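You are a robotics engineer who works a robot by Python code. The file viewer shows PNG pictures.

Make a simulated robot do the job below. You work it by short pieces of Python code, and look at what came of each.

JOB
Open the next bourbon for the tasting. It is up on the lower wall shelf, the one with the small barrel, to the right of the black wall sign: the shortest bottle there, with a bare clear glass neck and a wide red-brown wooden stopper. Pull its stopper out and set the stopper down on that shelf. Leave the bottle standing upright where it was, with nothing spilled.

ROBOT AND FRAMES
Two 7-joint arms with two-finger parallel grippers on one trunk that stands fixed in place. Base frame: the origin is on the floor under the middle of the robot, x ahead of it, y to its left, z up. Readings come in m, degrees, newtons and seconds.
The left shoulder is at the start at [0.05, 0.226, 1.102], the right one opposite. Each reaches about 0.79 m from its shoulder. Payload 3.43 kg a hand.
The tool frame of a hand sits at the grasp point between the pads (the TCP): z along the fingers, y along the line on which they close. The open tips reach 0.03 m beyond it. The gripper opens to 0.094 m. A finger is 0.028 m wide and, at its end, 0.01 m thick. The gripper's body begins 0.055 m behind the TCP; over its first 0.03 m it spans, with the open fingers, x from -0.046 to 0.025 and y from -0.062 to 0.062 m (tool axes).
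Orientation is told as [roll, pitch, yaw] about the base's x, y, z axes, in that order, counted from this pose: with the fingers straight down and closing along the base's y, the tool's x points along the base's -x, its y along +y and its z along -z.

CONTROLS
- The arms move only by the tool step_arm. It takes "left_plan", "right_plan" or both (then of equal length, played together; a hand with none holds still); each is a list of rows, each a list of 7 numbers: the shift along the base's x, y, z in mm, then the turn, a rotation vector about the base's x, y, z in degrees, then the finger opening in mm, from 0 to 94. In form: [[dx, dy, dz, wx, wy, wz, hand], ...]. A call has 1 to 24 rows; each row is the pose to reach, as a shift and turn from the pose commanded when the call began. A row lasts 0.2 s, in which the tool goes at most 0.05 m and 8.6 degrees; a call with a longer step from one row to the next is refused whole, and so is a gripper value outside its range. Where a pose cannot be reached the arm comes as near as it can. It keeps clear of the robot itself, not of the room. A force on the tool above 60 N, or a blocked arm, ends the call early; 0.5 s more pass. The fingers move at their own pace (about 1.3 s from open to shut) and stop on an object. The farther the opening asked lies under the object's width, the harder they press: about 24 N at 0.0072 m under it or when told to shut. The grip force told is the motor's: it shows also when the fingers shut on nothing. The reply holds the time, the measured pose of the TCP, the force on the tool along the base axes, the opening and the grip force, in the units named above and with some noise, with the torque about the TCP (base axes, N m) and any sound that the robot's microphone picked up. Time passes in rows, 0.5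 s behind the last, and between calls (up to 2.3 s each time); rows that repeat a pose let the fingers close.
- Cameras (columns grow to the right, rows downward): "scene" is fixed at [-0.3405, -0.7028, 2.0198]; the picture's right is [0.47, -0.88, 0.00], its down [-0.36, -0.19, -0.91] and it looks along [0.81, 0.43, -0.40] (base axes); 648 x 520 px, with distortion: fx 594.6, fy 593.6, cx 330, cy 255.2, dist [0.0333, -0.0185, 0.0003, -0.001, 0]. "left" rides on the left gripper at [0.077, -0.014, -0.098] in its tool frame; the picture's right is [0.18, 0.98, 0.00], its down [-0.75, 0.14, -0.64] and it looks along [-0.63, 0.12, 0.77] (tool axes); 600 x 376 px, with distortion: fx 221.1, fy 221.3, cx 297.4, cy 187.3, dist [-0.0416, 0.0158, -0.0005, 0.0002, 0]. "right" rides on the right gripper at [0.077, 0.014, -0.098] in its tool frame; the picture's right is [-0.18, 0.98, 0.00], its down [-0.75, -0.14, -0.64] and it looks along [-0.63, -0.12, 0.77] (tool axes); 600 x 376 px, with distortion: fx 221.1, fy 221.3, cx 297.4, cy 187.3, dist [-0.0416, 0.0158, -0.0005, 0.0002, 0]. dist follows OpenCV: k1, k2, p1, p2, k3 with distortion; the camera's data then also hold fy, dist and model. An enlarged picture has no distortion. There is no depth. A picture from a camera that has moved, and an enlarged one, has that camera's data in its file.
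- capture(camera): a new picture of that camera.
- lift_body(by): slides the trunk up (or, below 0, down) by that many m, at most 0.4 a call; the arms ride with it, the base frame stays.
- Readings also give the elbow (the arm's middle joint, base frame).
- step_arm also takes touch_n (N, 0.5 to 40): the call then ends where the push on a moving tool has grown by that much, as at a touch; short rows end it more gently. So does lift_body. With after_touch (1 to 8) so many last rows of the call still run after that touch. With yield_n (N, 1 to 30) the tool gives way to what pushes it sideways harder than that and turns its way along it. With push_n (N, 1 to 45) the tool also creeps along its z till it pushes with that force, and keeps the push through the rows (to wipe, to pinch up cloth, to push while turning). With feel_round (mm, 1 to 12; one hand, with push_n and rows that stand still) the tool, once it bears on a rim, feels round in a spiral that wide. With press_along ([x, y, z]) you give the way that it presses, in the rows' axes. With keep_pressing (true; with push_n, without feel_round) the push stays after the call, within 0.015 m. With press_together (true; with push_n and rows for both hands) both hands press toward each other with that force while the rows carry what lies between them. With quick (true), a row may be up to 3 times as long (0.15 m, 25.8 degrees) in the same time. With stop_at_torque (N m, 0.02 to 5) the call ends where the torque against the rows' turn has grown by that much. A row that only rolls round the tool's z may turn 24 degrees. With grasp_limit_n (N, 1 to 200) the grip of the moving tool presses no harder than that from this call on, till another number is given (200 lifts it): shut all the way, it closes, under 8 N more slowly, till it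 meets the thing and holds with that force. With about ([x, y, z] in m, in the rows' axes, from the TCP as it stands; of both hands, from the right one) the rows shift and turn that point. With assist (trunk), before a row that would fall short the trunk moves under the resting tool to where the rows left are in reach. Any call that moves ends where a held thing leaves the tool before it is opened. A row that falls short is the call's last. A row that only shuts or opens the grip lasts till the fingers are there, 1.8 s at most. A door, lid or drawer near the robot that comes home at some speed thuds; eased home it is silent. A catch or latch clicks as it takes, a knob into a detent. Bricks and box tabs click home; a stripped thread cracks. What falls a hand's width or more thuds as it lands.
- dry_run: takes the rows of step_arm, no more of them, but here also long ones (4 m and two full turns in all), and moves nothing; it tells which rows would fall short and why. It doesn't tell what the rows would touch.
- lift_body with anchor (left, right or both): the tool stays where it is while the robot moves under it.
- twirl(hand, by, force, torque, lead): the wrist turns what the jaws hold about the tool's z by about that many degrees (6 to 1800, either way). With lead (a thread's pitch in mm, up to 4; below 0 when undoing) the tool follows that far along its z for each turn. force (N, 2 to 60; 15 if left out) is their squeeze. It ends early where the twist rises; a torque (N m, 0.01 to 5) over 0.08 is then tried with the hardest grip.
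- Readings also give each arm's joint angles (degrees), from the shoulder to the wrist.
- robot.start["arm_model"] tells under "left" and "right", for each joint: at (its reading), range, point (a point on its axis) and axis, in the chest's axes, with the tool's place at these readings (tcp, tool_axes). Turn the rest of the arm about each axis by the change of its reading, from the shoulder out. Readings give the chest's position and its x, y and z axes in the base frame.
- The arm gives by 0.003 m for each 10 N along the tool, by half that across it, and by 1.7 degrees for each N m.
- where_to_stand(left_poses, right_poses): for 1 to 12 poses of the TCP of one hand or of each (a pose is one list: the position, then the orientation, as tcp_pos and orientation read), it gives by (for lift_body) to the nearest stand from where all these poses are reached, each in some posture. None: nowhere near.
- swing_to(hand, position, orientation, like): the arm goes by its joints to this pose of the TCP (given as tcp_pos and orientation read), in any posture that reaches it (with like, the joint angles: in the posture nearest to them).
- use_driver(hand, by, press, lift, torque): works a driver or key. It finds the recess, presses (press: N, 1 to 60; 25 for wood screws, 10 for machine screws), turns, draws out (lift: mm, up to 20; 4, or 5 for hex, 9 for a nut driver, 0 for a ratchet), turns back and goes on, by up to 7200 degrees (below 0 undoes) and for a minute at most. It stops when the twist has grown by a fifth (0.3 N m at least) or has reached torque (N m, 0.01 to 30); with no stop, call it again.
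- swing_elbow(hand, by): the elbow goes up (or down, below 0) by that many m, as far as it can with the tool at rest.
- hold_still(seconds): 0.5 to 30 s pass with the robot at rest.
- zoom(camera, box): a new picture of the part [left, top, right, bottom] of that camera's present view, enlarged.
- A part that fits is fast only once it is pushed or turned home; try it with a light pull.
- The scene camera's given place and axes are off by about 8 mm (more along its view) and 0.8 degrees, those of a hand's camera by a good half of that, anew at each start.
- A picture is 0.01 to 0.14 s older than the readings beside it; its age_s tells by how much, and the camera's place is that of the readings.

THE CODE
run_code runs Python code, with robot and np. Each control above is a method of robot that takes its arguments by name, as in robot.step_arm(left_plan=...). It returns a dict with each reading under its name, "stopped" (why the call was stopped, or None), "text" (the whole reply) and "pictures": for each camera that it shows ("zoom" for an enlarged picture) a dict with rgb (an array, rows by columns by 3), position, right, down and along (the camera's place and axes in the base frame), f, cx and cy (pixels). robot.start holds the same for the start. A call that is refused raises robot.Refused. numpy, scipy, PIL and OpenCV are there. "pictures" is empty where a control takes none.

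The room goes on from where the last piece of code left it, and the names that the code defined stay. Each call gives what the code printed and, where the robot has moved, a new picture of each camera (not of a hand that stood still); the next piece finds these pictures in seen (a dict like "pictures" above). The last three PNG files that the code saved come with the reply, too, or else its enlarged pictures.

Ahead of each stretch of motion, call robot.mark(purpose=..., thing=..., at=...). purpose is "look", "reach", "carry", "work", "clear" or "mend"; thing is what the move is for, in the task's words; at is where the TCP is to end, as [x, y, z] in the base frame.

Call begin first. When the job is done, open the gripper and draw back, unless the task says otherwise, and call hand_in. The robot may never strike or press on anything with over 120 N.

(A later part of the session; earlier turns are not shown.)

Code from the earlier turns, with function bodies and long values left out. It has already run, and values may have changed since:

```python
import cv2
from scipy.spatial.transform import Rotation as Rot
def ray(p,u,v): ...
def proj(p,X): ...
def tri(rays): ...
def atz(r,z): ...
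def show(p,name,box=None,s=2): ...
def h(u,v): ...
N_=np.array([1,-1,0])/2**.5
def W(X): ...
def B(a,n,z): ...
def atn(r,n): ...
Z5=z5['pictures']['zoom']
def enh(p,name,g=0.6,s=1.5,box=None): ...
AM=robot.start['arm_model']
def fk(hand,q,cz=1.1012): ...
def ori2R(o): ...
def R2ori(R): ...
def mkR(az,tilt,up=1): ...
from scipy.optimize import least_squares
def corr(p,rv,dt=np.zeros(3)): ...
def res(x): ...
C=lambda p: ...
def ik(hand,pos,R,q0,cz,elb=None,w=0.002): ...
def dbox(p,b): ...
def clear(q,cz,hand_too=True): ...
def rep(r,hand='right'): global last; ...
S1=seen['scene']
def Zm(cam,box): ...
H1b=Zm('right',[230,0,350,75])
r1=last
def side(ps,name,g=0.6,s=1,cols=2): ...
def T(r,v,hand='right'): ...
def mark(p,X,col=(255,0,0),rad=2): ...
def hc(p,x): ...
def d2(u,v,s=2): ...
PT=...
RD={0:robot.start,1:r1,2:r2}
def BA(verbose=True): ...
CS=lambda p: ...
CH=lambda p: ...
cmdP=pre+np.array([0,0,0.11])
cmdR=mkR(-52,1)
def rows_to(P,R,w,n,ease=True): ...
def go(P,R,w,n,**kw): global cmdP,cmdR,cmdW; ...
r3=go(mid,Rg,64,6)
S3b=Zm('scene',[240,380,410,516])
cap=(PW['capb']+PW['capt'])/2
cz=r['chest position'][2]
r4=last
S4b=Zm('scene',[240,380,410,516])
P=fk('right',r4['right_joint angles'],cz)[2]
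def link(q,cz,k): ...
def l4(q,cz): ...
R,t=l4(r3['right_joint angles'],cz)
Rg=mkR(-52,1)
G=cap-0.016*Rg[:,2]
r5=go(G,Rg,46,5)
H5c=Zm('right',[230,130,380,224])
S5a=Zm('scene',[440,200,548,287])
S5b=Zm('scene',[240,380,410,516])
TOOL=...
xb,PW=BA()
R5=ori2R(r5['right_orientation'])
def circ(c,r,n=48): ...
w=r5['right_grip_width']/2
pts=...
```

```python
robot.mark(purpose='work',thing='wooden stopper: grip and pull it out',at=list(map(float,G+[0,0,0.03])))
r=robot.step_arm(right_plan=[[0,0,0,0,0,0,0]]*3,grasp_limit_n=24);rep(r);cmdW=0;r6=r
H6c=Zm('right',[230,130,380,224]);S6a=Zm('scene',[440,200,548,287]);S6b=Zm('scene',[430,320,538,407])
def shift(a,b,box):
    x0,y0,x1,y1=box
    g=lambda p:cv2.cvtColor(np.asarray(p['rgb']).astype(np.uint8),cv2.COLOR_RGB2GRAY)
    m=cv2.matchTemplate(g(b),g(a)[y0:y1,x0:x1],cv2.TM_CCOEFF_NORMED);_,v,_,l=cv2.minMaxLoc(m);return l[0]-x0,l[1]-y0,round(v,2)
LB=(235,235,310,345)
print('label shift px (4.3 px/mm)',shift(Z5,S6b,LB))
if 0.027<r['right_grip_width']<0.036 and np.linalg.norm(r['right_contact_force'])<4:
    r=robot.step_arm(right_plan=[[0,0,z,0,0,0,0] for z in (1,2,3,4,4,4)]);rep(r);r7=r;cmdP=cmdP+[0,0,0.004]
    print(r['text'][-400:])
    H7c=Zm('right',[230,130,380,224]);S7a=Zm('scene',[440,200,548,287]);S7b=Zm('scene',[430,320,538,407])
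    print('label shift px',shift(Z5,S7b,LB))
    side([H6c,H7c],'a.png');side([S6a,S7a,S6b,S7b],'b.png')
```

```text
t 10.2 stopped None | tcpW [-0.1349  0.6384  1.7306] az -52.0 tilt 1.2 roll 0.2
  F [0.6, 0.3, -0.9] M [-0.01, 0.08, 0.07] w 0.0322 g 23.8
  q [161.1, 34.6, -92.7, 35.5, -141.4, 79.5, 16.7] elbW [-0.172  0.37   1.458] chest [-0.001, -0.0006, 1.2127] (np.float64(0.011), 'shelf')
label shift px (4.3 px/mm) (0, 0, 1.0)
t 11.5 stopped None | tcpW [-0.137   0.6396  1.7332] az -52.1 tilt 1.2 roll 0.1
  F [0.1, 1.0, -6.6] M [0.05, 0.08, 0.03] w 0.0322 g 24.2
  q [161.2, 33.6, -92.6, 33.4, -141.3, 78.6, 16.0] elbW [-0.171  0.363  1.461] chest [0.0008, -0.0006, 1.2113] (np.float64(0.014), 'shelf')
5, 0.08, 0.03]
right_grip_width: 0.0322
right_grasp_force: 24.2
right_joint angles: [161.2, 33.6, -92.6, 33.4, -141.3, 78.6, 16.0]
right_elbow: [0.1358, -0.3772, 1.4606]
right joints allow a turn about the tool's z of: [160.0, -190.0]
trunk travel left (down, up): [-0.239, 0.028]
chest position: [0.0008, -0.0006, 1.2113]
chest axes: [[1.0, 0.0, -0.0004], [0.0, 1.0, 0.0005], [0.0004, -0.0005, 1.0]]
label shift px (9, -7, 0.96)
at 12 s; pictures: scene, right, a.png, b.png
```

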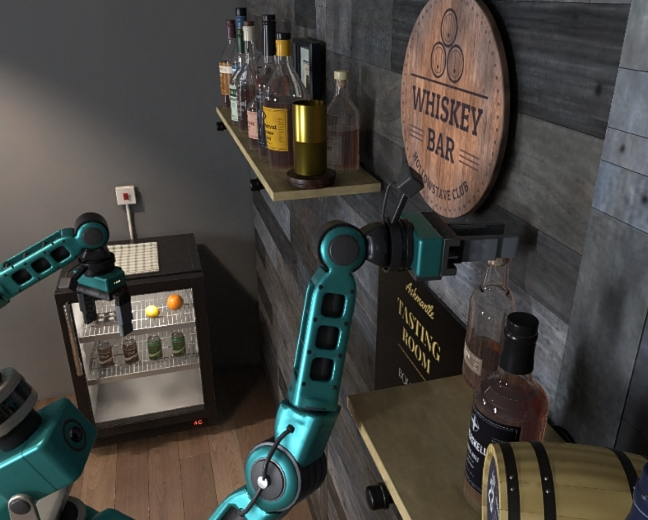

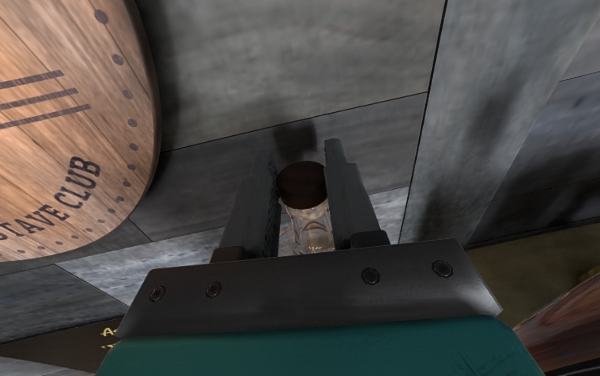

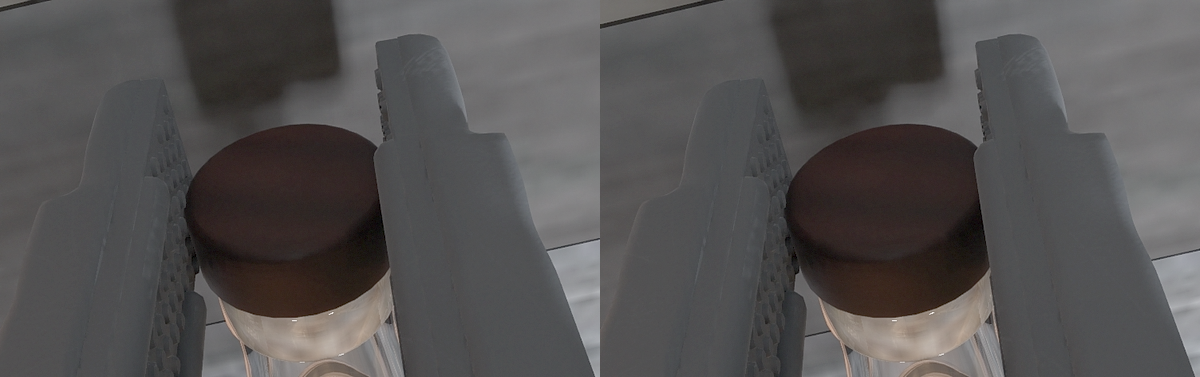

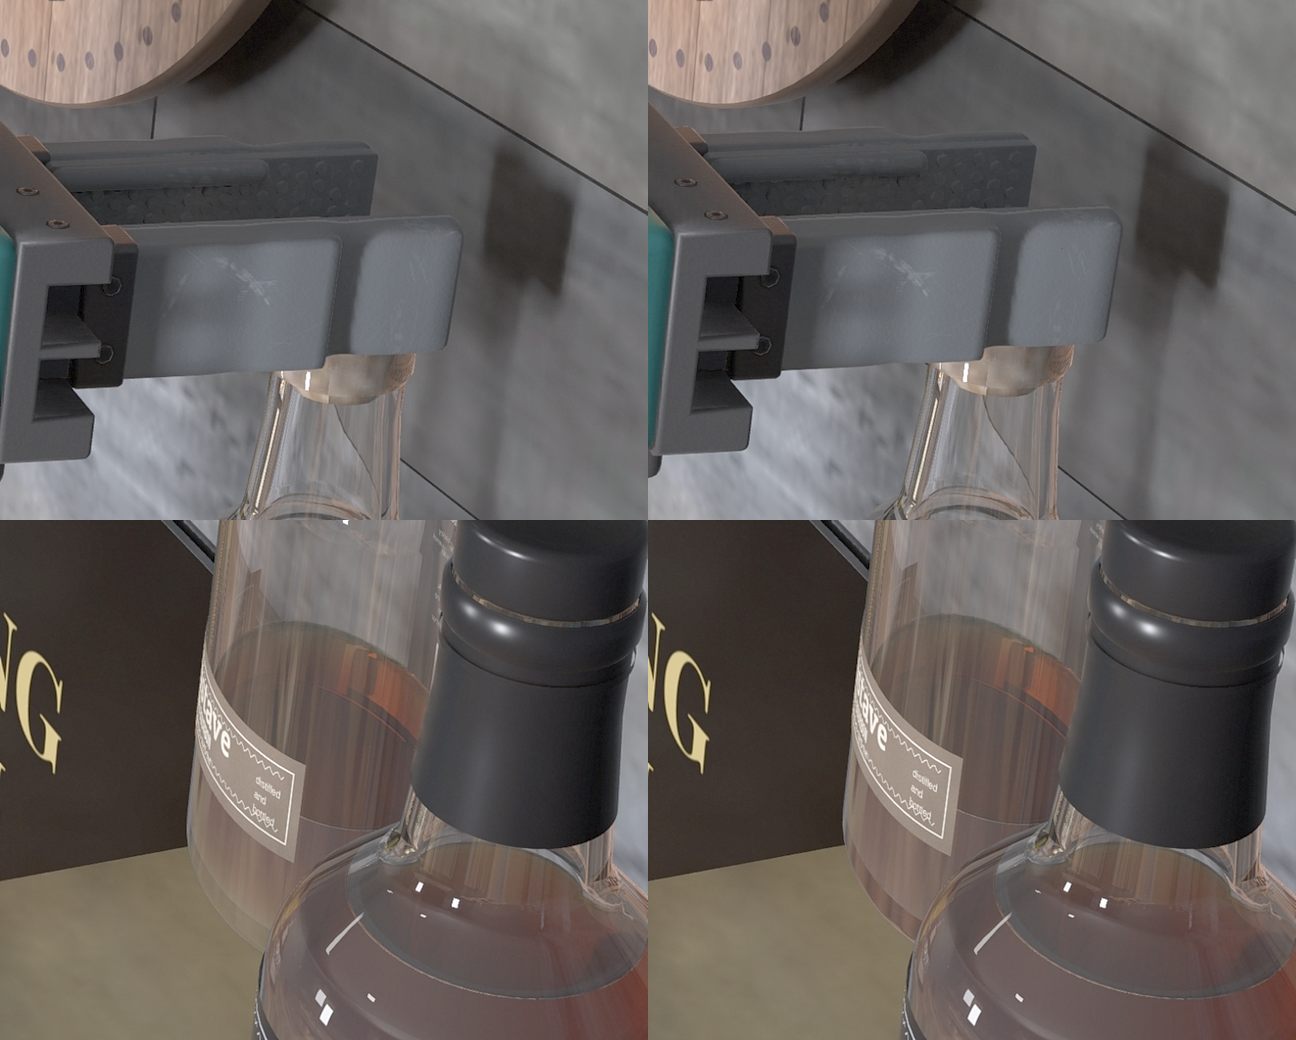

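```python
robot.mark(purpose='carry',thing='bourbon bottle: ease it back onto the shelf',at=list(map(float,G)))
r=robot.step_arm(right_plan=[[0,0,-2,0,0,0,0],[0,0,-4,0,0,0,0],[0,0,-4,0,0,0,0],[0,0,-4,0,0,0,44]]);rep(r);r8=r;cmdP=G.copy();cmdW=44
S8b=Zm('scene',[430,320,538,407]);print('label shift px',shift(Z5,S8b,LB))
H8c=Zm('right',[230,130,380,224]);print('cap shift in hand view',shift(H5c,H8c,(175,115,400,325)))
zt=ori2R(r1['right_orientation'])[:,2]
def onpl(p,uv,X,nrm): o,d=ray(p,*uv); return o+d*((X-o)@nrm)/(d@nrm)
for nm,a,b in [('lip top',(436,195),(722,125)),('lip low',(456,290),(735,228)),('neck top',(477,318),(727,260)),('mid',(500,500),(760,440)),('neck bot',(521,665),(793,595)),('sh',(515,715),(815,645)),('sh2',(480,748),(880,675))]:
    L_=onpl(CH(H1b),d2(*a),PW['capb'],zt);R_=onpl(CH(H1b),d2(*b),PW['capb'],zt);print(nm,round(L_[2],4),round(R_[2],4),round(np.linalg.norm(L_-R_),4))
# head position from two trunk heights
o,d=ray(CS(S1),87,493);o2,d2_=ray(CS(S1),73,437)
print('head lens',tri([(o,d),(o2-[0,0,0.111],d2_)]))
```

```text
t 12.8 stopped None | tcpW [-0.1374  0.6389  1.7281] az -52.2 tilt 0.7 roll 0.1
  F [-0.9, -0.5, 0.3] M [-0.01, -0.01, 0.04] w 0.0444 g 0.1
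  q [161.1, 35.5, -92.7, 37.0, -141.6, 79.4, 17.2] elbW [-0.176  0.368  1.452] chest [0.0005, -0.0001, 1.2114] (np.float64(0.009), 'shelf')
label shift px (6, 3, 0.97)
cap shift in hand view (3, -3, 0.98)
lip top 1.7115 1.7118 0.0311
lip low 1.7032 1.703 0.0309
neck top 1.7003 1.7005 0.0279
mid 1.6832 1.6836 0.0304
neck bot 1.6663 1.6677 0.0333
sh 1.6611 1.6621 0.037
sh2 1.6583 1.6575 0.0494
head lens (array([ 0.07845924, -0.04570333,  1.30694735]), [np.float64(0.001338704500677099), np.float64(0.0013387045006770174)])
at 13 s; pictures: scene, right, 074_zoom.png, 075_zoom.png
```

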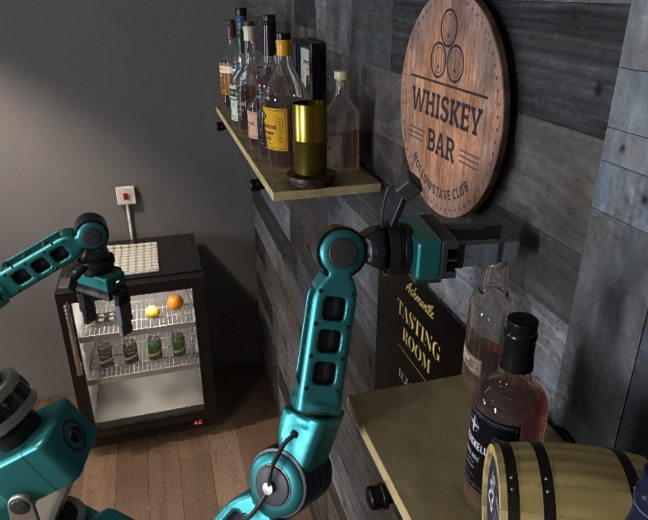

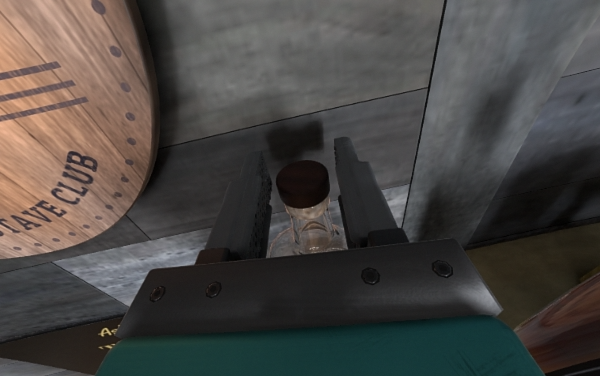

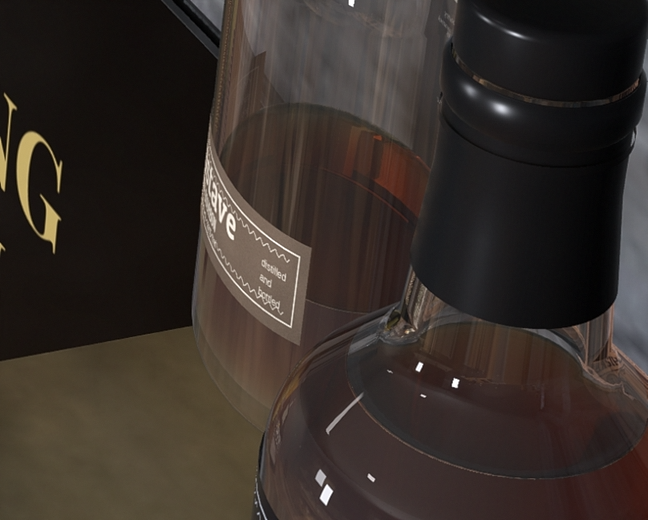

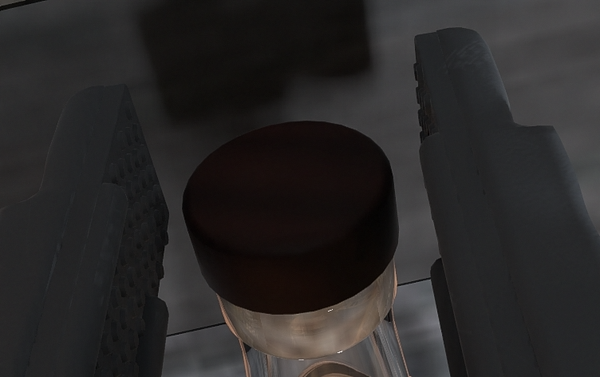

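```python
from scipy.spatial.transform import Slerp
def jac(hand,q,cz):
    p,R,_=fk(hand,q,cz);J=np.zeros((6,7))
    for i in range(7):
        qq=q.copy();qq[i]+=0.1;p2,R2,_=fk(hand,qq,cz)
        J[:3,i]=(p2-p)/0.1;J[3:,i]=Rot.from_matrix(R2@R.T).as_rotvec()/0.1
    return p,R,J
def fkj(hand,q,cz):
    m=AM[hand];R=np.eye(3);t=np.zeros(3);P=[];AX=[]
    for i in range(7):
        p=np.array(m['point'][i]);ax=np.array(m['axis'][i]);ax=ax/np.linalg.norm(ax)
        P.append(R@p+t);AX.append(R@ax)
        Ri=cv2.Rodrigues(ax*np.radians(q[i]-m['at'][i]))[0];t=R@(p-Ri@p)+t;R=R@Ri
    tcp=R@np.array(m['tcp'])+t;P=np.array(P);AX=np.array(AX)
    return tcp+[0,0,cz],R@np.array(m['tool_axes']).T,np.vstack([np.cross(AX,tcp-P).T,AX.T])
def track(hand,q,poses,cz):
    q=np.array(q,float);out=[]
    for pos,Rt in poses:
        for it in range(4):
            p,R,J=fkj(hand,q,cz);e=np.concatenate([pos-p,Rot.from_matrix(Rt@R.T).as_rotvec()])
            q=q+np.degrees(J.T@np.linalg.solve(J@J.T+1e-6*np.eye(6),e))
        out.append(q.copy())
    return np.array(out)
def line(p0,R0_,p1,R1,n):
    sl=Slerp([0,1],Rot.from_matrix([R0_,R1]));return [(p0+(p1-p0)*s,sl(s).as_matrix()) for s in np.linspace(0,1,n+1)[1:]]
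czn=1.2114-0.042;Gn=G.copy();Gn[2]=1.686
qr=np.array(r8['right_joint angles']);ql=np.array(r8['left_joint angles']);print(ql)
rr=np.array(AM['right']['range'])
marg=lambda Q:np.min(np.minimum(Q-rr[:,0],rr[:,1]-Q))
for axy in [(0.36,-0.22),(0.38,-0.15),(0.40,-0.10),(0.42,-0.2)]:
 for zt_ in [1.60,1.52,1.45]:
  for azr in [-10,10,30]:
    Rm=mkR(azr,1);M=np.array([*axy,zt_])-0.016*Rm[:,2]
    v=B(-0.02,0.57,1.705);Rv=mkR(-35,1)
    Q=track('right',qr,line(Gn,Rg,v,Rv,6)+line(v,Rv,M,Rm,8),czn)
    print(axy,zt_,azr,Q[-1].round(0),'marg %.0f'%marg(Q),min(clear(q,czn,False)[0] for q in Q[:7:2]))
```

```text
[ 155.4   33.  -119.2   74.4  138.2 -115.2   38.3]
(0.36, -0.22) 1.6 -10 [ 155.   38.  -74.   91. -115.   99.   50.] marg 9 0.01
(0.36, -0.22) 1.6 10 [ 150.   46.  -66.   91. -102.   85.   40.] marg 9 0.01
(0.36, -0.22) 1.6 30 [142.  51. -59.  86. -86.  76.  25.] marg 9 0.01
(0.36, -0.22) 1.52 -10 [ 151.   47.  -75.  111. -115.  100.   61.] marg 9 0.01
(0.36, -0.22) 1.52 10 [ 145.   57.  -68.  111. -103.   82.   50.] marg 9 0.01
(0.36, -0.22) 1.52 30 [137.  64. -61. 106. -84.  67.  32.] marg 9 0.01
(0.36, -0.22) 1.45 -10 [ 147.   53.  -76.  126. -116.  101.   71.] marg 9 0.01
(0.36, -0.22) 1.45 10 [ 142.   66.  -70.  126. -105.   78.   57.] marg 9 0.01
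(0.36, -0.22) 1.45 30 [133.  75. -65. 121. -86.  59.  36.] marg 9 0.01
(0.38, -0.15) 1.6 -10 [ 154.   27.  -75.   86. -118.   99.   55.] marg 9 0.01
(0.38, -0.15) 1.6 10 [ 148.   36.  -68.   89. -107.   85.   47.] marg 9 0.01
(0.38, -0.15) 1.6 30 [141.  42. -60.  87. -93.  73.  33.] marg 9 0.01
(0.38, -0.15) 1.52 -10 [ 149.   34.  -76.  106. -118.  102.   68.] marg 9 0.01
(0.38, -0.15) 1.52 10 [ 144.   45.  -70.  109. -109.   84.   59.] marg 9 0.01
(0.38, -0.15) 1.52 30 [136.  54. -63. 107. -94.  66.  43.] marg 9 0.01
(0.38, -0.15) 1.45 -10 [ 145.   38.  -78.  121. -120.  104.   78.] marg 9 0.01
(0.38, -0.15) 1.45 10 [ 140.   52.  -72.  124. -113.   82.   68.] marg 9 0.01
(0.38, -0.15) 1.45 30 [132.  63. -66. 122. -99.  60.  50.] marg 9 0.01
(0.4, -0.1) 1.6 -10 [ 152.   18.  -76.   79. -121.   98.   58.] marg 9 0.01
(0.4, -0.1) 1.6 10 [ 147.   28.  -69.   85. -111.   84.   51.] marg 9 0.01
(0.4, -0.1) 1.6 30 [140.  35. -62.  85. -98.  71.  37.] marg 9 0.01
(0.4, -0.1) 1.52 -10 [ 148.   25.  -78.  100. -122.  102.   71.] marg 9 0.01
(0.4, -0.1) 1.52 10 [ 143.   36.  -71.  105. -114.   84.   63.] marg 9 0.01
(0.4, -0.1) 1.52 30 [ 135.   45.  -65.  105. -102.   66.   49.] marg 9 0.01
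(0.4, -0.1) 1.45 -10 [ 143.   28.  -80.  114. -123.  105.   81.] marg 9 0.01
(0.4, -0.1) 1.45 10 [ 139.   42.  -74.  120. -119.   84.   73.] marg 9 0.01
(0.4, -0.1) 1.45 30 [ 130.   53.  -68.  120. -108.   62.   58.] marg 9 0.01
(0.42, -0.2) 1.6 -10 [ 150.   33.  -77.   85. -120.   92.   50.] marg 9 0.01
(0.42, -0.2) 1.6 10 [ 145.   41.  -69.   86. -107.   79.   39.] marg 9 0.01
(0.42, -0.2) 1.6 30 [138.  46. -61.  81. -89.  70.  22.] marg 9 0.01
(0.42, -0.2) 1.52 -10 [ 146.   42.  -78.  105. -121.   94.   62.] marg 9 0.01
(0.42, -0.2) 1.52 10 [ 140.   52.  -71.  106. -109.   76.   50.] marg 9 0.01
(0.42, -0.2) 1.52 30 [132.  58. -64. 101. -90.  62.  31.] marg 9 0.01
(0.42, -0.2) 1.45 -10 [ 142.   47.  -81.  120. -124.   96.   71.] marg 9 0.01
(0.42, -0.2) 1.45 10 [ 136.   60.  -74.  121. -114.   73.   59.] marg 9 0.01
(0.42, -0.2) 1.45 30 [128.  68. -68. 116. -94.  54.  37.] marg 9 0.01
at 13 s; pictures: none, as the robot has not moved
```

```python
pl,Rl,_=fk('left',ql,czn);print(pl)
for axy,zt_ in [((0.38,-0.15),1.55),((0.38,-0.12),1.55)]:
  for azl in [-85,-100]:
   for up in [1,-1]:
    RL=mkR(azl,0,up);L=np.array([*axy,zt_+0.044])-0.016*RL[:,2];Lp=L-0.07*RL[:,2]
    Q=track('left',ql,line(pl,Rl,Lp,RL,16)+line(Lp,RL,L,RL,3)+line(L,RL,L+[0,0,0.04],RL,2),czn)
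    print(axy,azl,up,Q[15].round(0),Q[18].round(0),Q[-1].round(0),'marg %.0f'%marg(Q[2:]))
```

```text
[0.38115733 0.22625358 1.35432891]
(0.38, -0.15) -85 1 [ 157.   17. -116.   62.  208.  -47.  130.] [ 155.    5. -115.   53.  209.  -45.  131.] [ 154.   -3. -117.   33.  208.  -55.  139.] marg -45
(0.38, -0.15) -85 -1 [135.  18. -72.  62. 151. -47. -20.] [136.   7. -73.  53. 150. -45. -21.] [141.  -2. -71.  33. 152. -55. -24.] marg 11
(0.38, -0.15) -100 1 [ 135.  -21. -105.  -23.  202.  -97.  142.] [ 137.  -25. -105.  -16.  201.  -87.  140.] [ 143.  -11. -104.   12.  203.  -75.  138.] marg -39
(0.38, -0.15) -100 -1 [131.   7. -67.  38. 163. -68. -37.] [133.  -3. -68.  31. 163. -64. -38.] [140. -14. -66.   5. 164. -78. -39.] marg -9
(0.38, -0.12) -85 1 [ 158.   21. -117.   64.  208.  -50.  130.] [ 156.   10. -115.   57.  209.  -46.  131.] [ 155.    3. -117.   39.  208.  -55.  138.] marg -45
(0.38, -0.12) -85 -1 [135.  22. -73.  64. 153. -49. -21.] [136.  12. -74.  57. 152. -46. -21.] [140.   4. -72.  39. 153. -55. -24.] marg 10
(0.38, -0.12) -100 1 [ 135.  -20. -103.  -26.  201. -102.  142.] [ 137.  -25. -104.  -23.  200.  -93.  142.] [ 143.  -10. -103.    9.  201.  -79.  139.] marg -37
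(0.38, -0.12) -100 -1 [131.  12. -68.  42. 165. -69. -37.] [132.   3. -69.  38. 164. -64. -37.] [140. -10. -68.   7. 165. -79. -39.] marg -1
at 13 s; pictures: none, as the robot has not moved
```

```python
def row(P0_,R0_,P,R,w): return [float(v) for v in list((np.array(P)-P0_)*1000)+list(np.degrees(Rot.from_matrix(R@R0_.T).as_rotvec()))+[w]]
dz=np.array([0,0,0.042])
PL0=np.array(r8['left_tcp_pos']);RL0=ori2R(r8['left_orientation'])
AX=np.array([0.38,-0.14,1.53]);Rm=mkR(24,1);M=AX-0.016*Rm[:,2]
RL=mkR(-82,0,-1)
for gap in (0.044,0.038,0.032):
    L=AX+[0,0,gap]-0.016*RL[:,2];Lp=L-0.07*RL[:,2]
    rp=[row(cmdP,cmdR,B(-0.02,0.57,1.70)+dz,mkR(-35,1),30)]+[row(cmdP,cmdR,M+dz,Rm,30)]*4
    lp=[row(PL0,RL0,PL0,RL0,94),row(PL0,RL0,Lp+dz,RL,50),row(PL0,RL0,L+dz,RL,46),row(PL0,RL0,L+dz,RL,32),row(PL0,RL0,L+dz+[0,0,0.04],RL,32)]
    print(gap,robot.dry_run(right_plan=rp,left_plan=lp)['text'])
L=AX+[0,0,0.04]-0.016*RL[:,2];Lp=L-0.07*RL[:,2]
Q=track('left',ql,line(pl,Rl,Lp,RL,16)+line(Lp,RL,L,RL,3)+line(L,RL,L+[0,0,0.04],RL,2),czn);print(Q[::2].round(0))
for dzz in (0.03,0.036,0.042,0.048):
    Q=track('right',qr,[(np.array([G[0],G[1],1.69]),Rg)],1.2114-dzz);print(dzz,Q[-1].round(0),clear(Q[-1],1.2114-dzz,False))
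```

```text
0.044 every row is in reach
0.038 every row is in reach
0.032 every row is in reach
[[ 156.   33. -116.   75.  139. -112.   37.]
 [ 157.   34. -111.   75.  141. -104.   34.]
 [ 157.   35. -106.   76.  142.  -94.   30.]
 [ 156.   35. -101.   77.  142.  -84.   25.]
 [ 153.   35.  -97.   79.  143.  -73.   20.]
 [ 150.   35.  -92.   79.  144.  -62.   13.]
 [ 145.   32.  -86.   79.  145.  -52.    4.]
 [ 138.   28.  -79.   76.  147.  -44.   -8.]
 [ 135.   21.  -75.   71.  147.  -40.  -15.]
 [ 135.   13.  -76.   65.  147.  -38.  -16.]
 [ 139.    7.  -74.   51.  148.  -46.  -18.]]
0.03 [ 161.   38.  -93.   42. -142.   81.   19.] (np.float64(0.0), 'shelf')
0.036 [ 161.   36.  -93.   39. -142.   80.   18.] (np.float64(0.003), 'shelf')
0.042 [ 161.   34.  -93.   35. -141.   79.   16.] (np.float64(0.006), 'shelf')
0.048 [ 161.   32.  -92.   30. -141.   77.   15.] (np.float64(0.01), 'shelf')
at 13 s; pictures: scene
```

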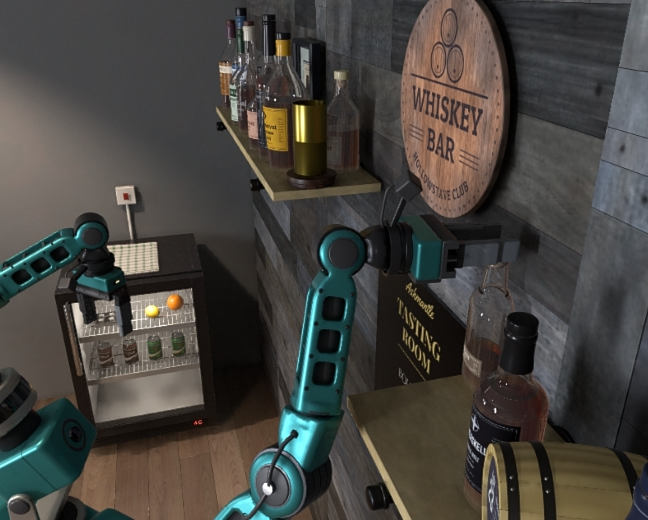

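```python
def corner(r):
    R,t=l4(r['right_joint angles'],r['chest position'][2]);t=t+[r['chest position'][0],r['chest position'][1],0]
    return np.array([t+R@np.array(v) for v in ([-0.028,-0.029,-0.005],[-0.026,0.031,-0.005])])
S8c=Zm('scene',[280,340,400,436])
print([W(c).round(4) for c in corner(r8)])
enh(mark(CS(S8c),np.vstack([corner(r8),[B(a,0.4602,1.5195) for a in (-0.125,-0.15,-0.17)]])),'a.png',s=1.5)
```

```text
[array([-0.1699,  0.4419,  1.5311]), array([-0.2066,  0.3992,  1.552 ])]
at 13 s; pictures: a.png
```

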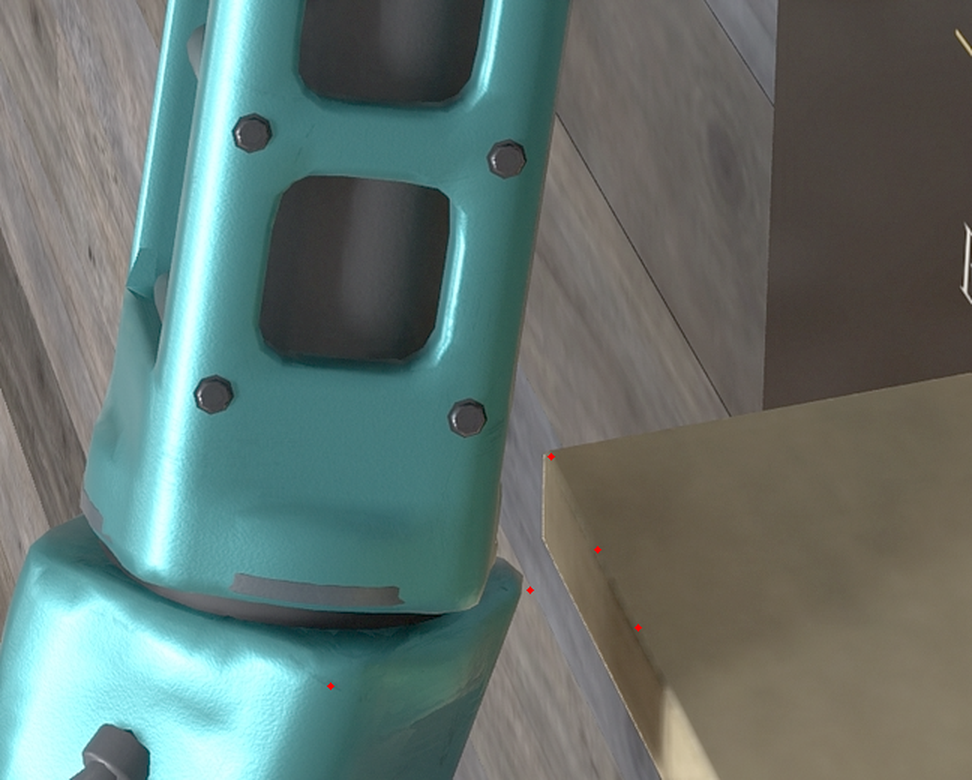

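```python
Gn=G+[0,0,-0.037]
robot.mark(purpose='reach',thing='glass neck of the bourbon bottle',at=list(map(float,Gn)))
r=robot.lift_body(by=-0.037);rep(r);r9=r;cmdP=Gn.copy()
H9c=Zm('right',[190,85,410,223]);S9a=Zm('scene',[440,225,548,312]);S9b=Zm('scene',[430,320,538,407]);S9c=Zm('scene',[280,340,400,436])
print(shift(S8b,S9b,LB))
enh(H9c,'a.png',s=2);side([S9a,S9c],'b.png')
```

```text
t 13.9 stopped None | tcpW [-0.1374  0.6372  1.6937] az -51.8 tilt 0.8 roll 0.1
  F [-0.2, -0.2, -0.5] M [-0.01, -0.01, -0.01] w 0.0444 g 0.0
  q [161.3, 35.2, -93.2, 36.6, -141.2, 79.3, 17.2] elbW [-0.18   0.366  1.419] chest [-0.001, 0.0013, 1.1748] (np.float64(0.006), 'shelf')
(0, 0, 1.0)
at 14 s; pictures: scene, right, left, a.png, b.png
```

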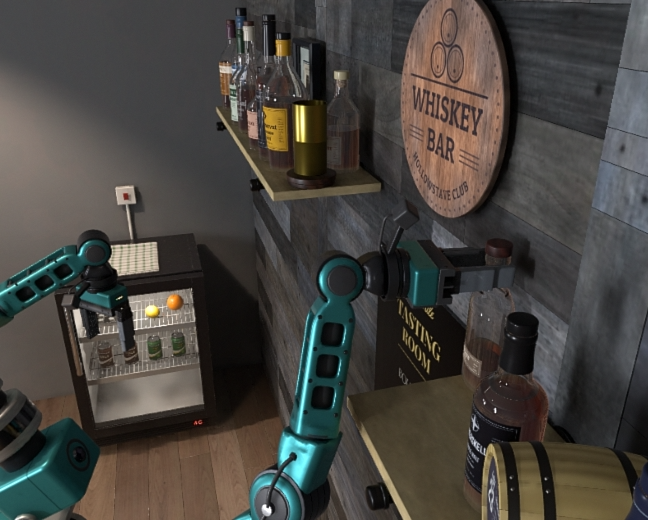

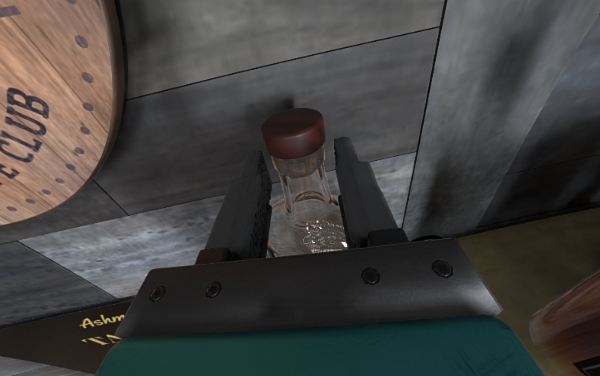

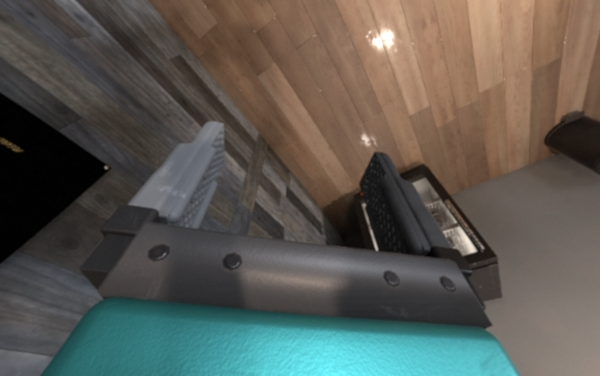

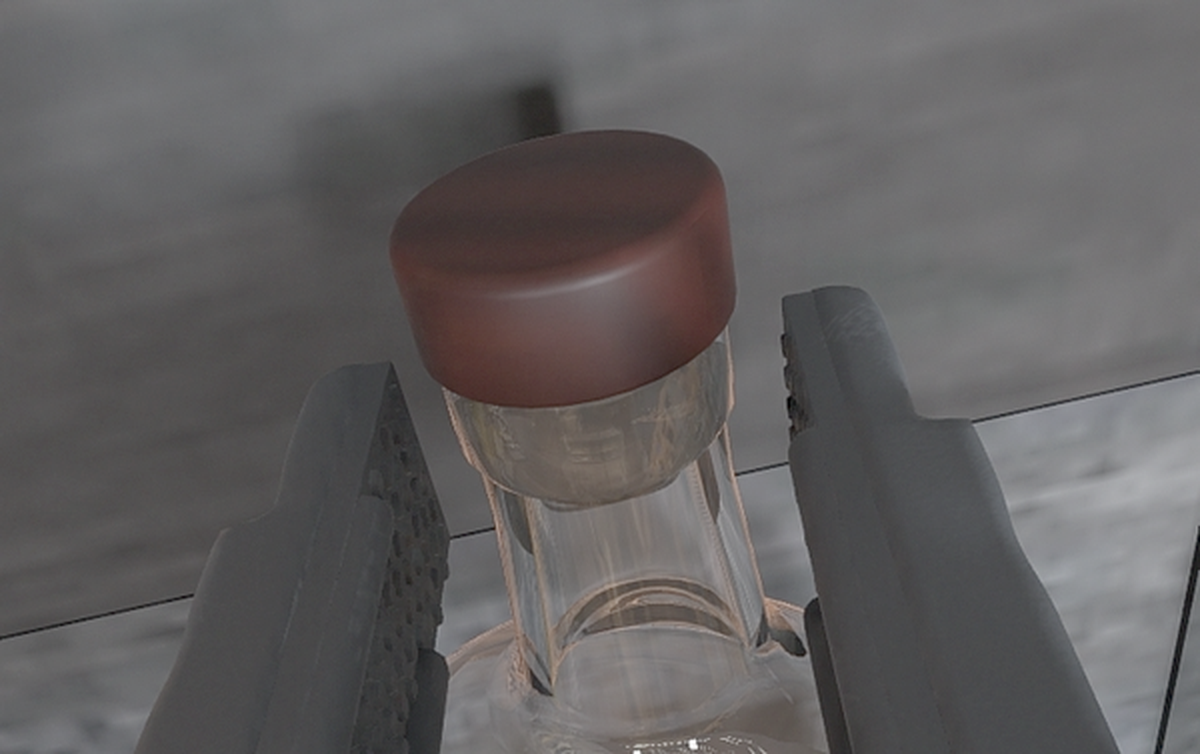

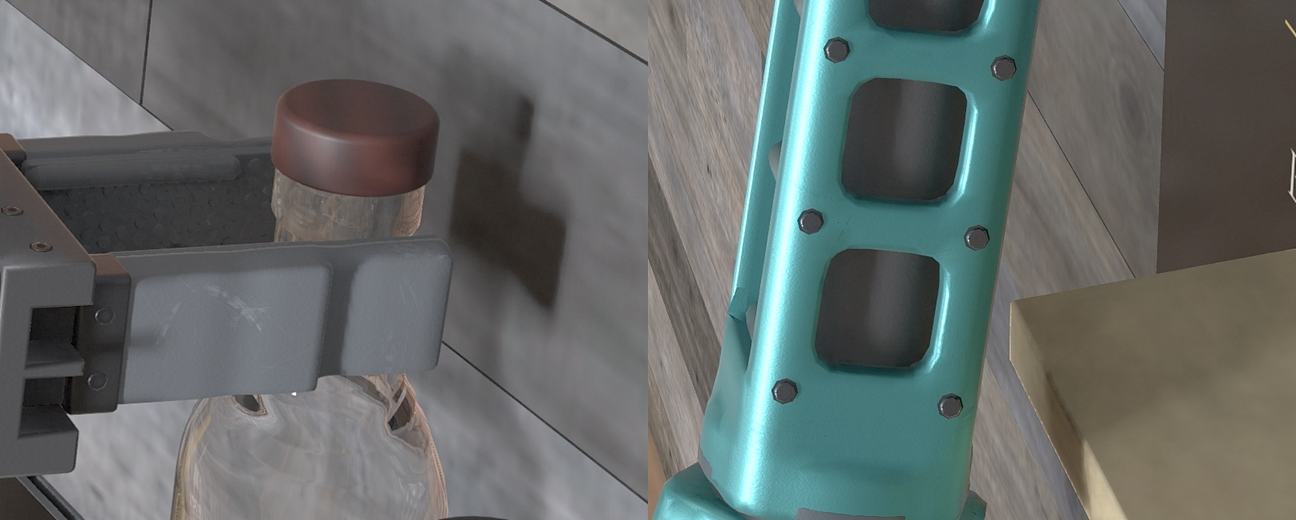

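```python
d_=(0.0015*Rg[:,2]+[0,0,-0.001])*1000
robot.mark(purpose='reach',thing='glass neck of the bourbon bottle',at=list(map(float,cmdP+d_/1000)))
r=robot.step_arm(right_plan=[[*map(float,d_),0,0,0,44],[*map(float,d_),0,0,0,0],[*map(float,d_),0,0,0,0]],grasp_limit_n=40);rep(r);r10=r
cmdP=cmdP+d_/1000;cmdW=0;Gn=cmdP.copy()
H10c=Zm('right',[190,85,410,223]);S10b=Zm('scene',[430,320,538,407]);print(shift(S8b,S10b,LB))
if 0.026<r['right_grip_width']<0.034:
    robot.mark(purpose='carry',thing='bourbon bottle: to where the left hand reaches its stopper',at=list(map(float,M)))
    r11=go(cmdP+[0,0,0.008]-0.004*N_,Rg,0,3)
    H11c=Zm('right',[190,85,410,223]);S11b=Zm('scene',[430,320,538,407]);print(shift(S8b,S11b,LB),shift(H10c,H11c,(200,70,360,200)))
    side([H10c,H11c],'a.png');side([S10b,S11b],'b.png')
```

```text
t 15.1 stopped None | tcpW [-0.1365  0.6404  1.6924] az -52.1 tilt 0.7 roll 0.1
  F [-1.1, 0.4, 0.3] M [0.02, -0.04, 0.01] w 0.0301 g 24.2
  q [161.1, 35.7, -93.2, 37.2, -141.2, 79.3, 17.4] elbW [-0.181  0.37   1.419] chest [-0.0008, 0.0012, 1.1748] (np.float64(0.004), 'shelf')
(0, 0, 1.0)
t 16.2 stopped None | tcpW [-0.1377  0.6355  1.6977] az -52.1 tilt 1.0 roll 0.1
  F [0.2, 0.1, 0.8] M [0.0, 0.02, 0.02] w 0.0303 g 0.0
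  q [161.5, 32.9, -93.0, 32.5, -141.0, 78.3, 15.7] elbW [-0.169  0.36   1.425] chest [-0.0008, 0.0011, 1.1748] (np.float64(0.013), 'shelf')
(-16, 2, 0.81) (8, 30, 0.62)
at 16 s; pictures: scene, right, a.png, b.png
```

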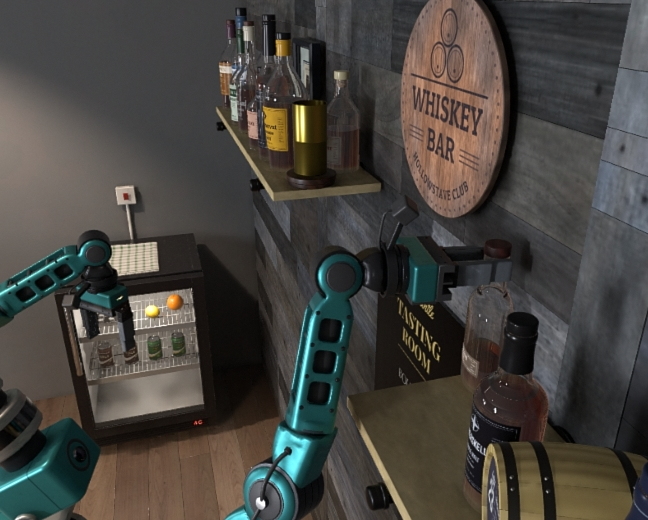

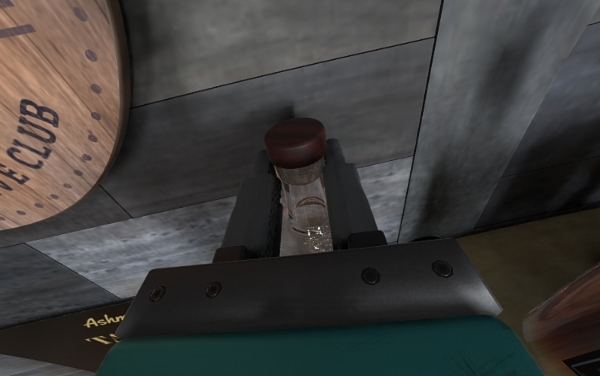

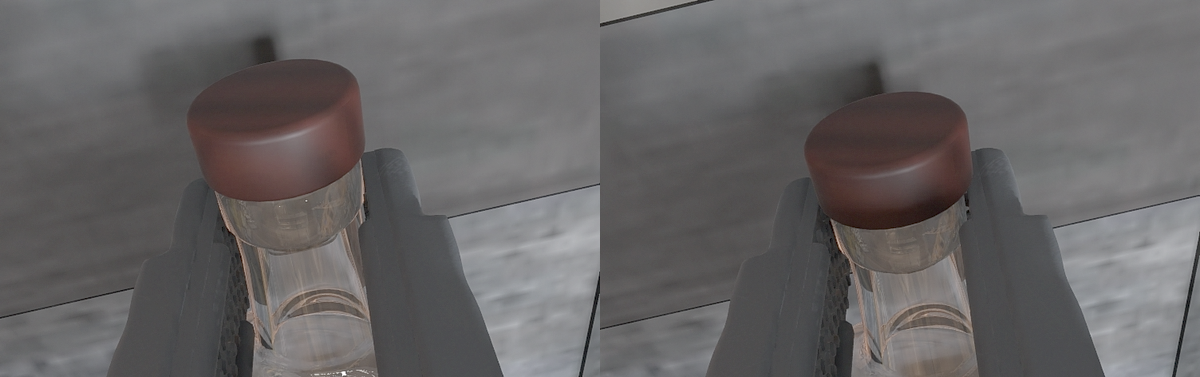

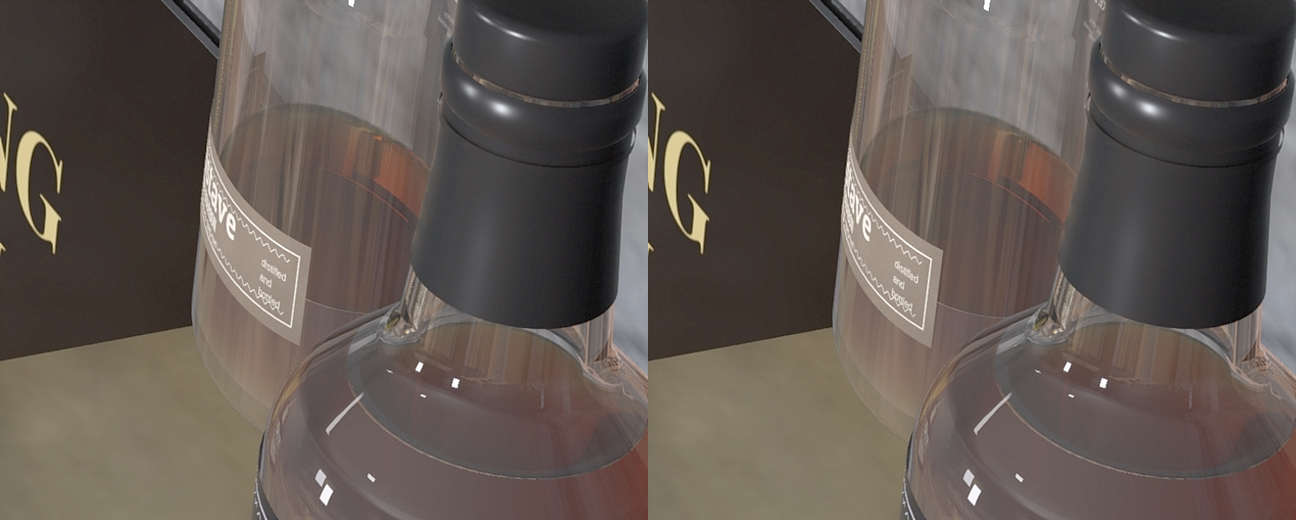

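```python
print(r10['text']);print('-----');print(r11['text'])
print([k for k in r11 if k not in r10])
c=robot.capture(camera='right');print(c['text'])
```

```text
t: 15.1
left_tcp_pos: [0.3812, 0.2259, 1.3597]
left_orientation: [-0.1, 0.0, 0.0]
left_contact_force: [0.3, -0.3, -0.2]
left_mean force: [0.26, -0.26, 0.17]
left_moment: [0.01, 0.06, 0.0]
left_grip_width: 0.0944
left_grasp_force: 0.0
left_joint angles: [155.4, 32.9, -119.1, 74.3, 138.2, -115.3, 38.3]
left_elbow: [0.1715, 0.3752, 1.4083]
right_tcp_pos: [0.3563, -0.5493, 1.6924]
right_orientation: [6.8, 89.3, 134.7]
right_contact_force: [-1.1, 0.4, 0.3]
right_mean force: [-0.13, 0.31, 0.0]
right_moment: [0.02, -0.04, 0.01]
right_grip_width: 0.0301
right_grasp_force: 24.2
right_joint angles: [161.1, 35.7, -93.2, 37.2, -141.2, 79.3, 17.4]
right_elbow: [0.1331, -0.3896, 1.4194]
right joints allow a turn about the tool's z of: [160.0, -190.0]
trunk travel left (down, up): [-0.202, 0.065]
chest position: [-0.0008, 0.0012, 1.1748]
chest axes: [[1.0, 0.0, -0.0001], [0.0, 1.0, 0.0001], [0.0001, -0.0001, 1.0]]
-----
t: 16.2
left_tcp_pos: [0.3813, 0.2257, 1.3596]
left_orientation: [-0.1, 0.0, 0.0]
left_contact_force: [0.2, 0.2, -0.3]
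left_moment: [0.0, -0.01, 0.0]
left_grip_width: 0.0944
left_grasp_force: 0.1
left_joint angles: [155.4, 32.9, -119.1, 74.3, 138.2, -115.2, 38.3]
left_elbow: [0.1715, 0.3752, 1.4083]
right_tcp_pos: [0.352, -0.5467, 1.6977]
right_orientation: [4.1, 89.0, 132.0]
right_contact_force: [0.2, 0.1, 0.8]
right_moment: [0.0, 0.02, 0.02]
right_grip_width: 0.0303
right_grasp_force: 0.0
right_joint angles: [161.5, 32.9, -93.0, 32.5, -141.0, 78.3, 15.7]
right_elbow: [0.1354, -0.374, 1.4252]
right joints allow a turn about the tool's z of: [160.0, -190.0]
trunk travel left (down, up): [-0.202, 0.065]
chest position: [-0.0008, 0.0011, 1.1748]
chest axes: [[1.0, 0.0, -0.0001], [0.0, 1.0, 0.0002], [0.0001, -0.0002, 1.0]]
[]
taken
at 17 s; pictures: none, as the robot has not moved
```

```python
r=robot.hold_still(seconds=0.5);rep(r);print(r.get('right_mean force'))
print(cmdW,rows_to(cmdP+[0,0,0.008],Rg,0,3))
H12c=Zm('right',[190,85,410,223]);S12b=Zm('scene',[430,320,538,407]);S12a=Zm('scene',[440,225,548,312]);print(shift(S11b,S12b,(220,235,295,345)),shift(H11c,H12c,(210,100,360,220)))
enh(H12c,'a.png',s=2);side([S9a,S12a],'b.png')
```

```text
t 17.3 stopped None | tcpW [-0.1379  0.6354  1.6976] az -52.0 tilt 0.9 roll 0.0
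  F [-1.0, 0.1, 0.5] M [0.03, -0.05, 0.0] w 0.0288 g 24.5
  q [161.5, 33.0, -93.0, 32.5, -141.0, 78.3, 15.7] elbW [-0.169  0.36   1.425] chest [-0.001, 0.0013, 1.1748] (np.float64(0.012), 'shelf')
[-0.28, -0.23, 0.63]
0 [[0.0, 0.0, 2.3703703703703725, 0.0, 0.0, 0.0, 0.0], [0.0, 0.0, 5.629629629629635, 0.0, 0.0, 0.0, 0.0], [0.0, 0.0, 8.000000000000007, 0.0, 0.0, 0.0, 0.0]]
(0, -1, 0.97) (-6, 0, 0.97)
at 17 s; pictures: scene, right, a.png, b.png
```

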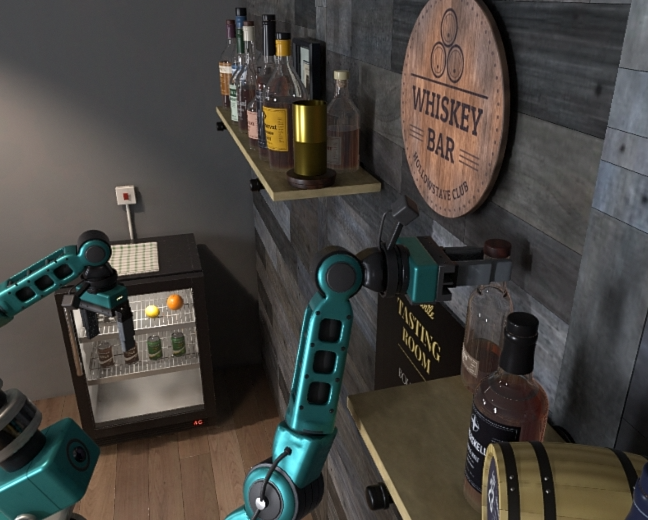

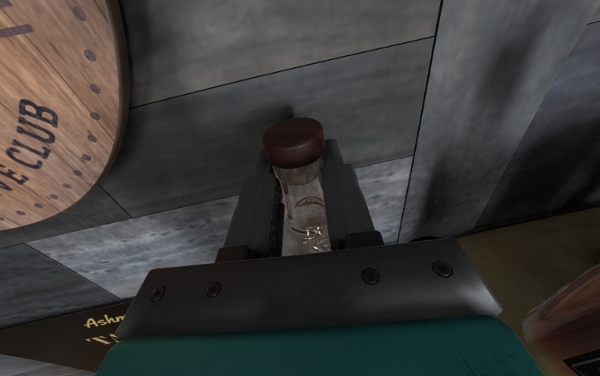

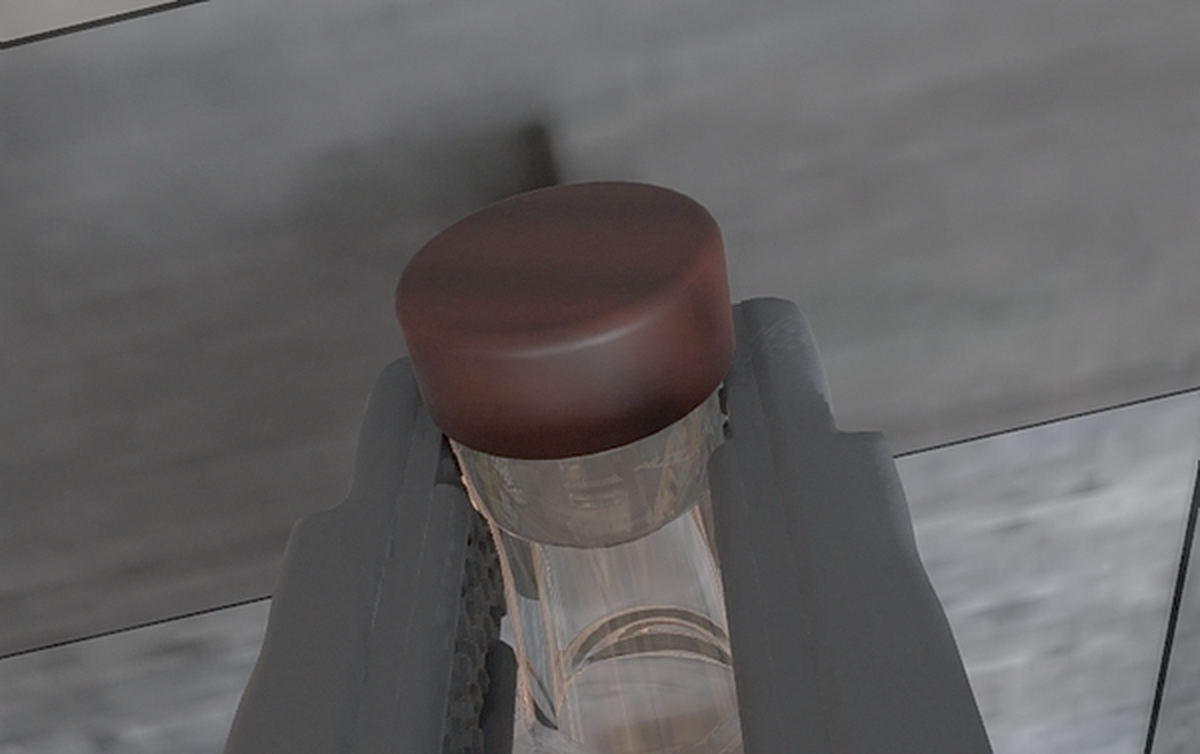

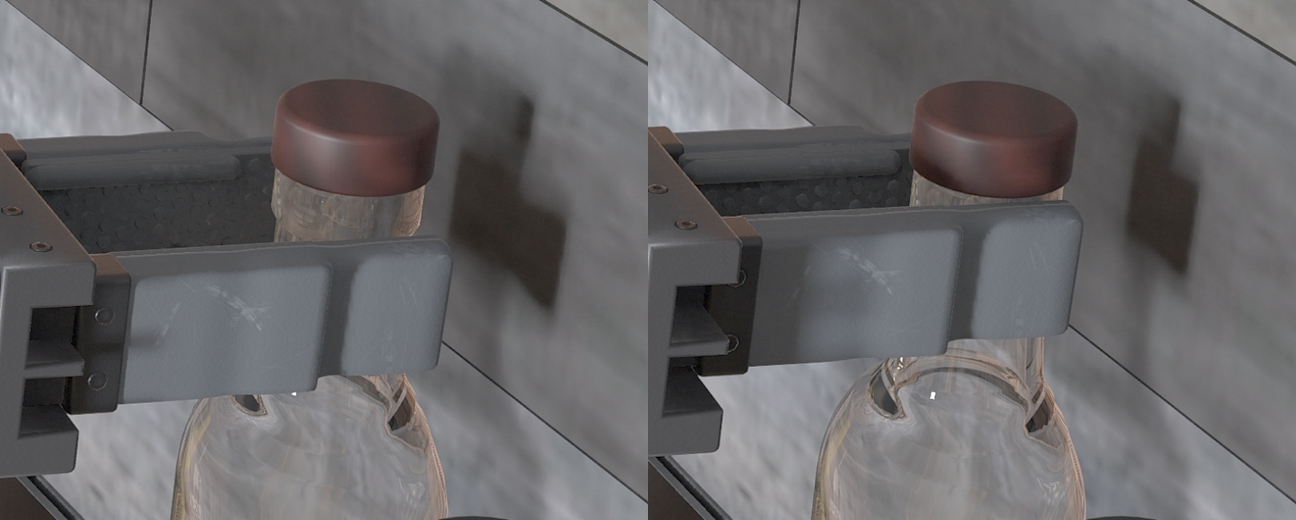

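```python
r12=last
def capmask(p,thr=1.25):
    a=cv2.GaussianBlur(np.asarray(p['rgb']).astype(np.float32),(0,0),1.0)
    m=((a[...,0]+1)/(a[...,1]+1)>thr).astype(np.uint8)
    m=cv2.morphologyEx(m,cv2.MORPH_OPEN,cv2.getStructuringElement(cv2.MORPH_ELLIPSE,(13,13)))
    cs,_=cv2.findContours(m,cv2.RETR_EXTERNAL,cv2.CHAIN_APPROX_NONE);return max(cs,key=cv2.contourArea)[:,0].astype(float)
TH=np.linspace(0,2*np.pi,36,endpoint=False);DIRS=np.stack([np.cos(TH),np.sin(TH)],1)
def capmodel(c,rad=0.01665,hh=0.0143):
    return np.vstack([circ(c+[0,0,z],rad-dr) for z,dr in [(0,0.0006),(0.0006,0),(hh-0.0015,0),(hh-0.0004,0.0005),(hh,0.0015)]])
def fitcap(p,c0,thr=1.25):
    sup=(capmask(p,thr)@DIRS.T).max(0)
    s=least_squares(lambda c:(proj(p,capmodel(c))@DIRS.T).max(0)-sup,c0,x_scale=0.001,loss='soft_l1')
    return s.x,np.sqrt(np.mean(s.fun**2))
def intool(r,X,hand='right'): return ori2R(r[hand+'_orientation']).T@(np.array(X)-np.array(r[hand+'_tcp_pos']))
ms=[]
for rr_,p in [(r5,H5c),(r9,H9c),(r10,H10c),(r12,H12c)]:
    c,e=fitcap(CH(p),PW['capb'],1.35);print(W(c).round(4),intool(rr_,c).round(4),round(e,2));ms.append(mark(CH(p),capmodel(c),rad=0))
side(ms,'a.png')
```

```text
[-0.1377  0.6585  1.7106] [-0.0196 -0.0001  0.0208] 2.39
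[-0.1387  0.6591  1.711 ] [ 0.0176 -0.0013  0.0217] 3.41
[-0.1385  0.6603  1.7099] [ 0.0178 -0.0004  0.0198] 3.28
[-0.1389  0.6559  1.7112] [ 0.0139 -0.0015  0.0203] 2.8
at 17 s; pictures: a.png
```

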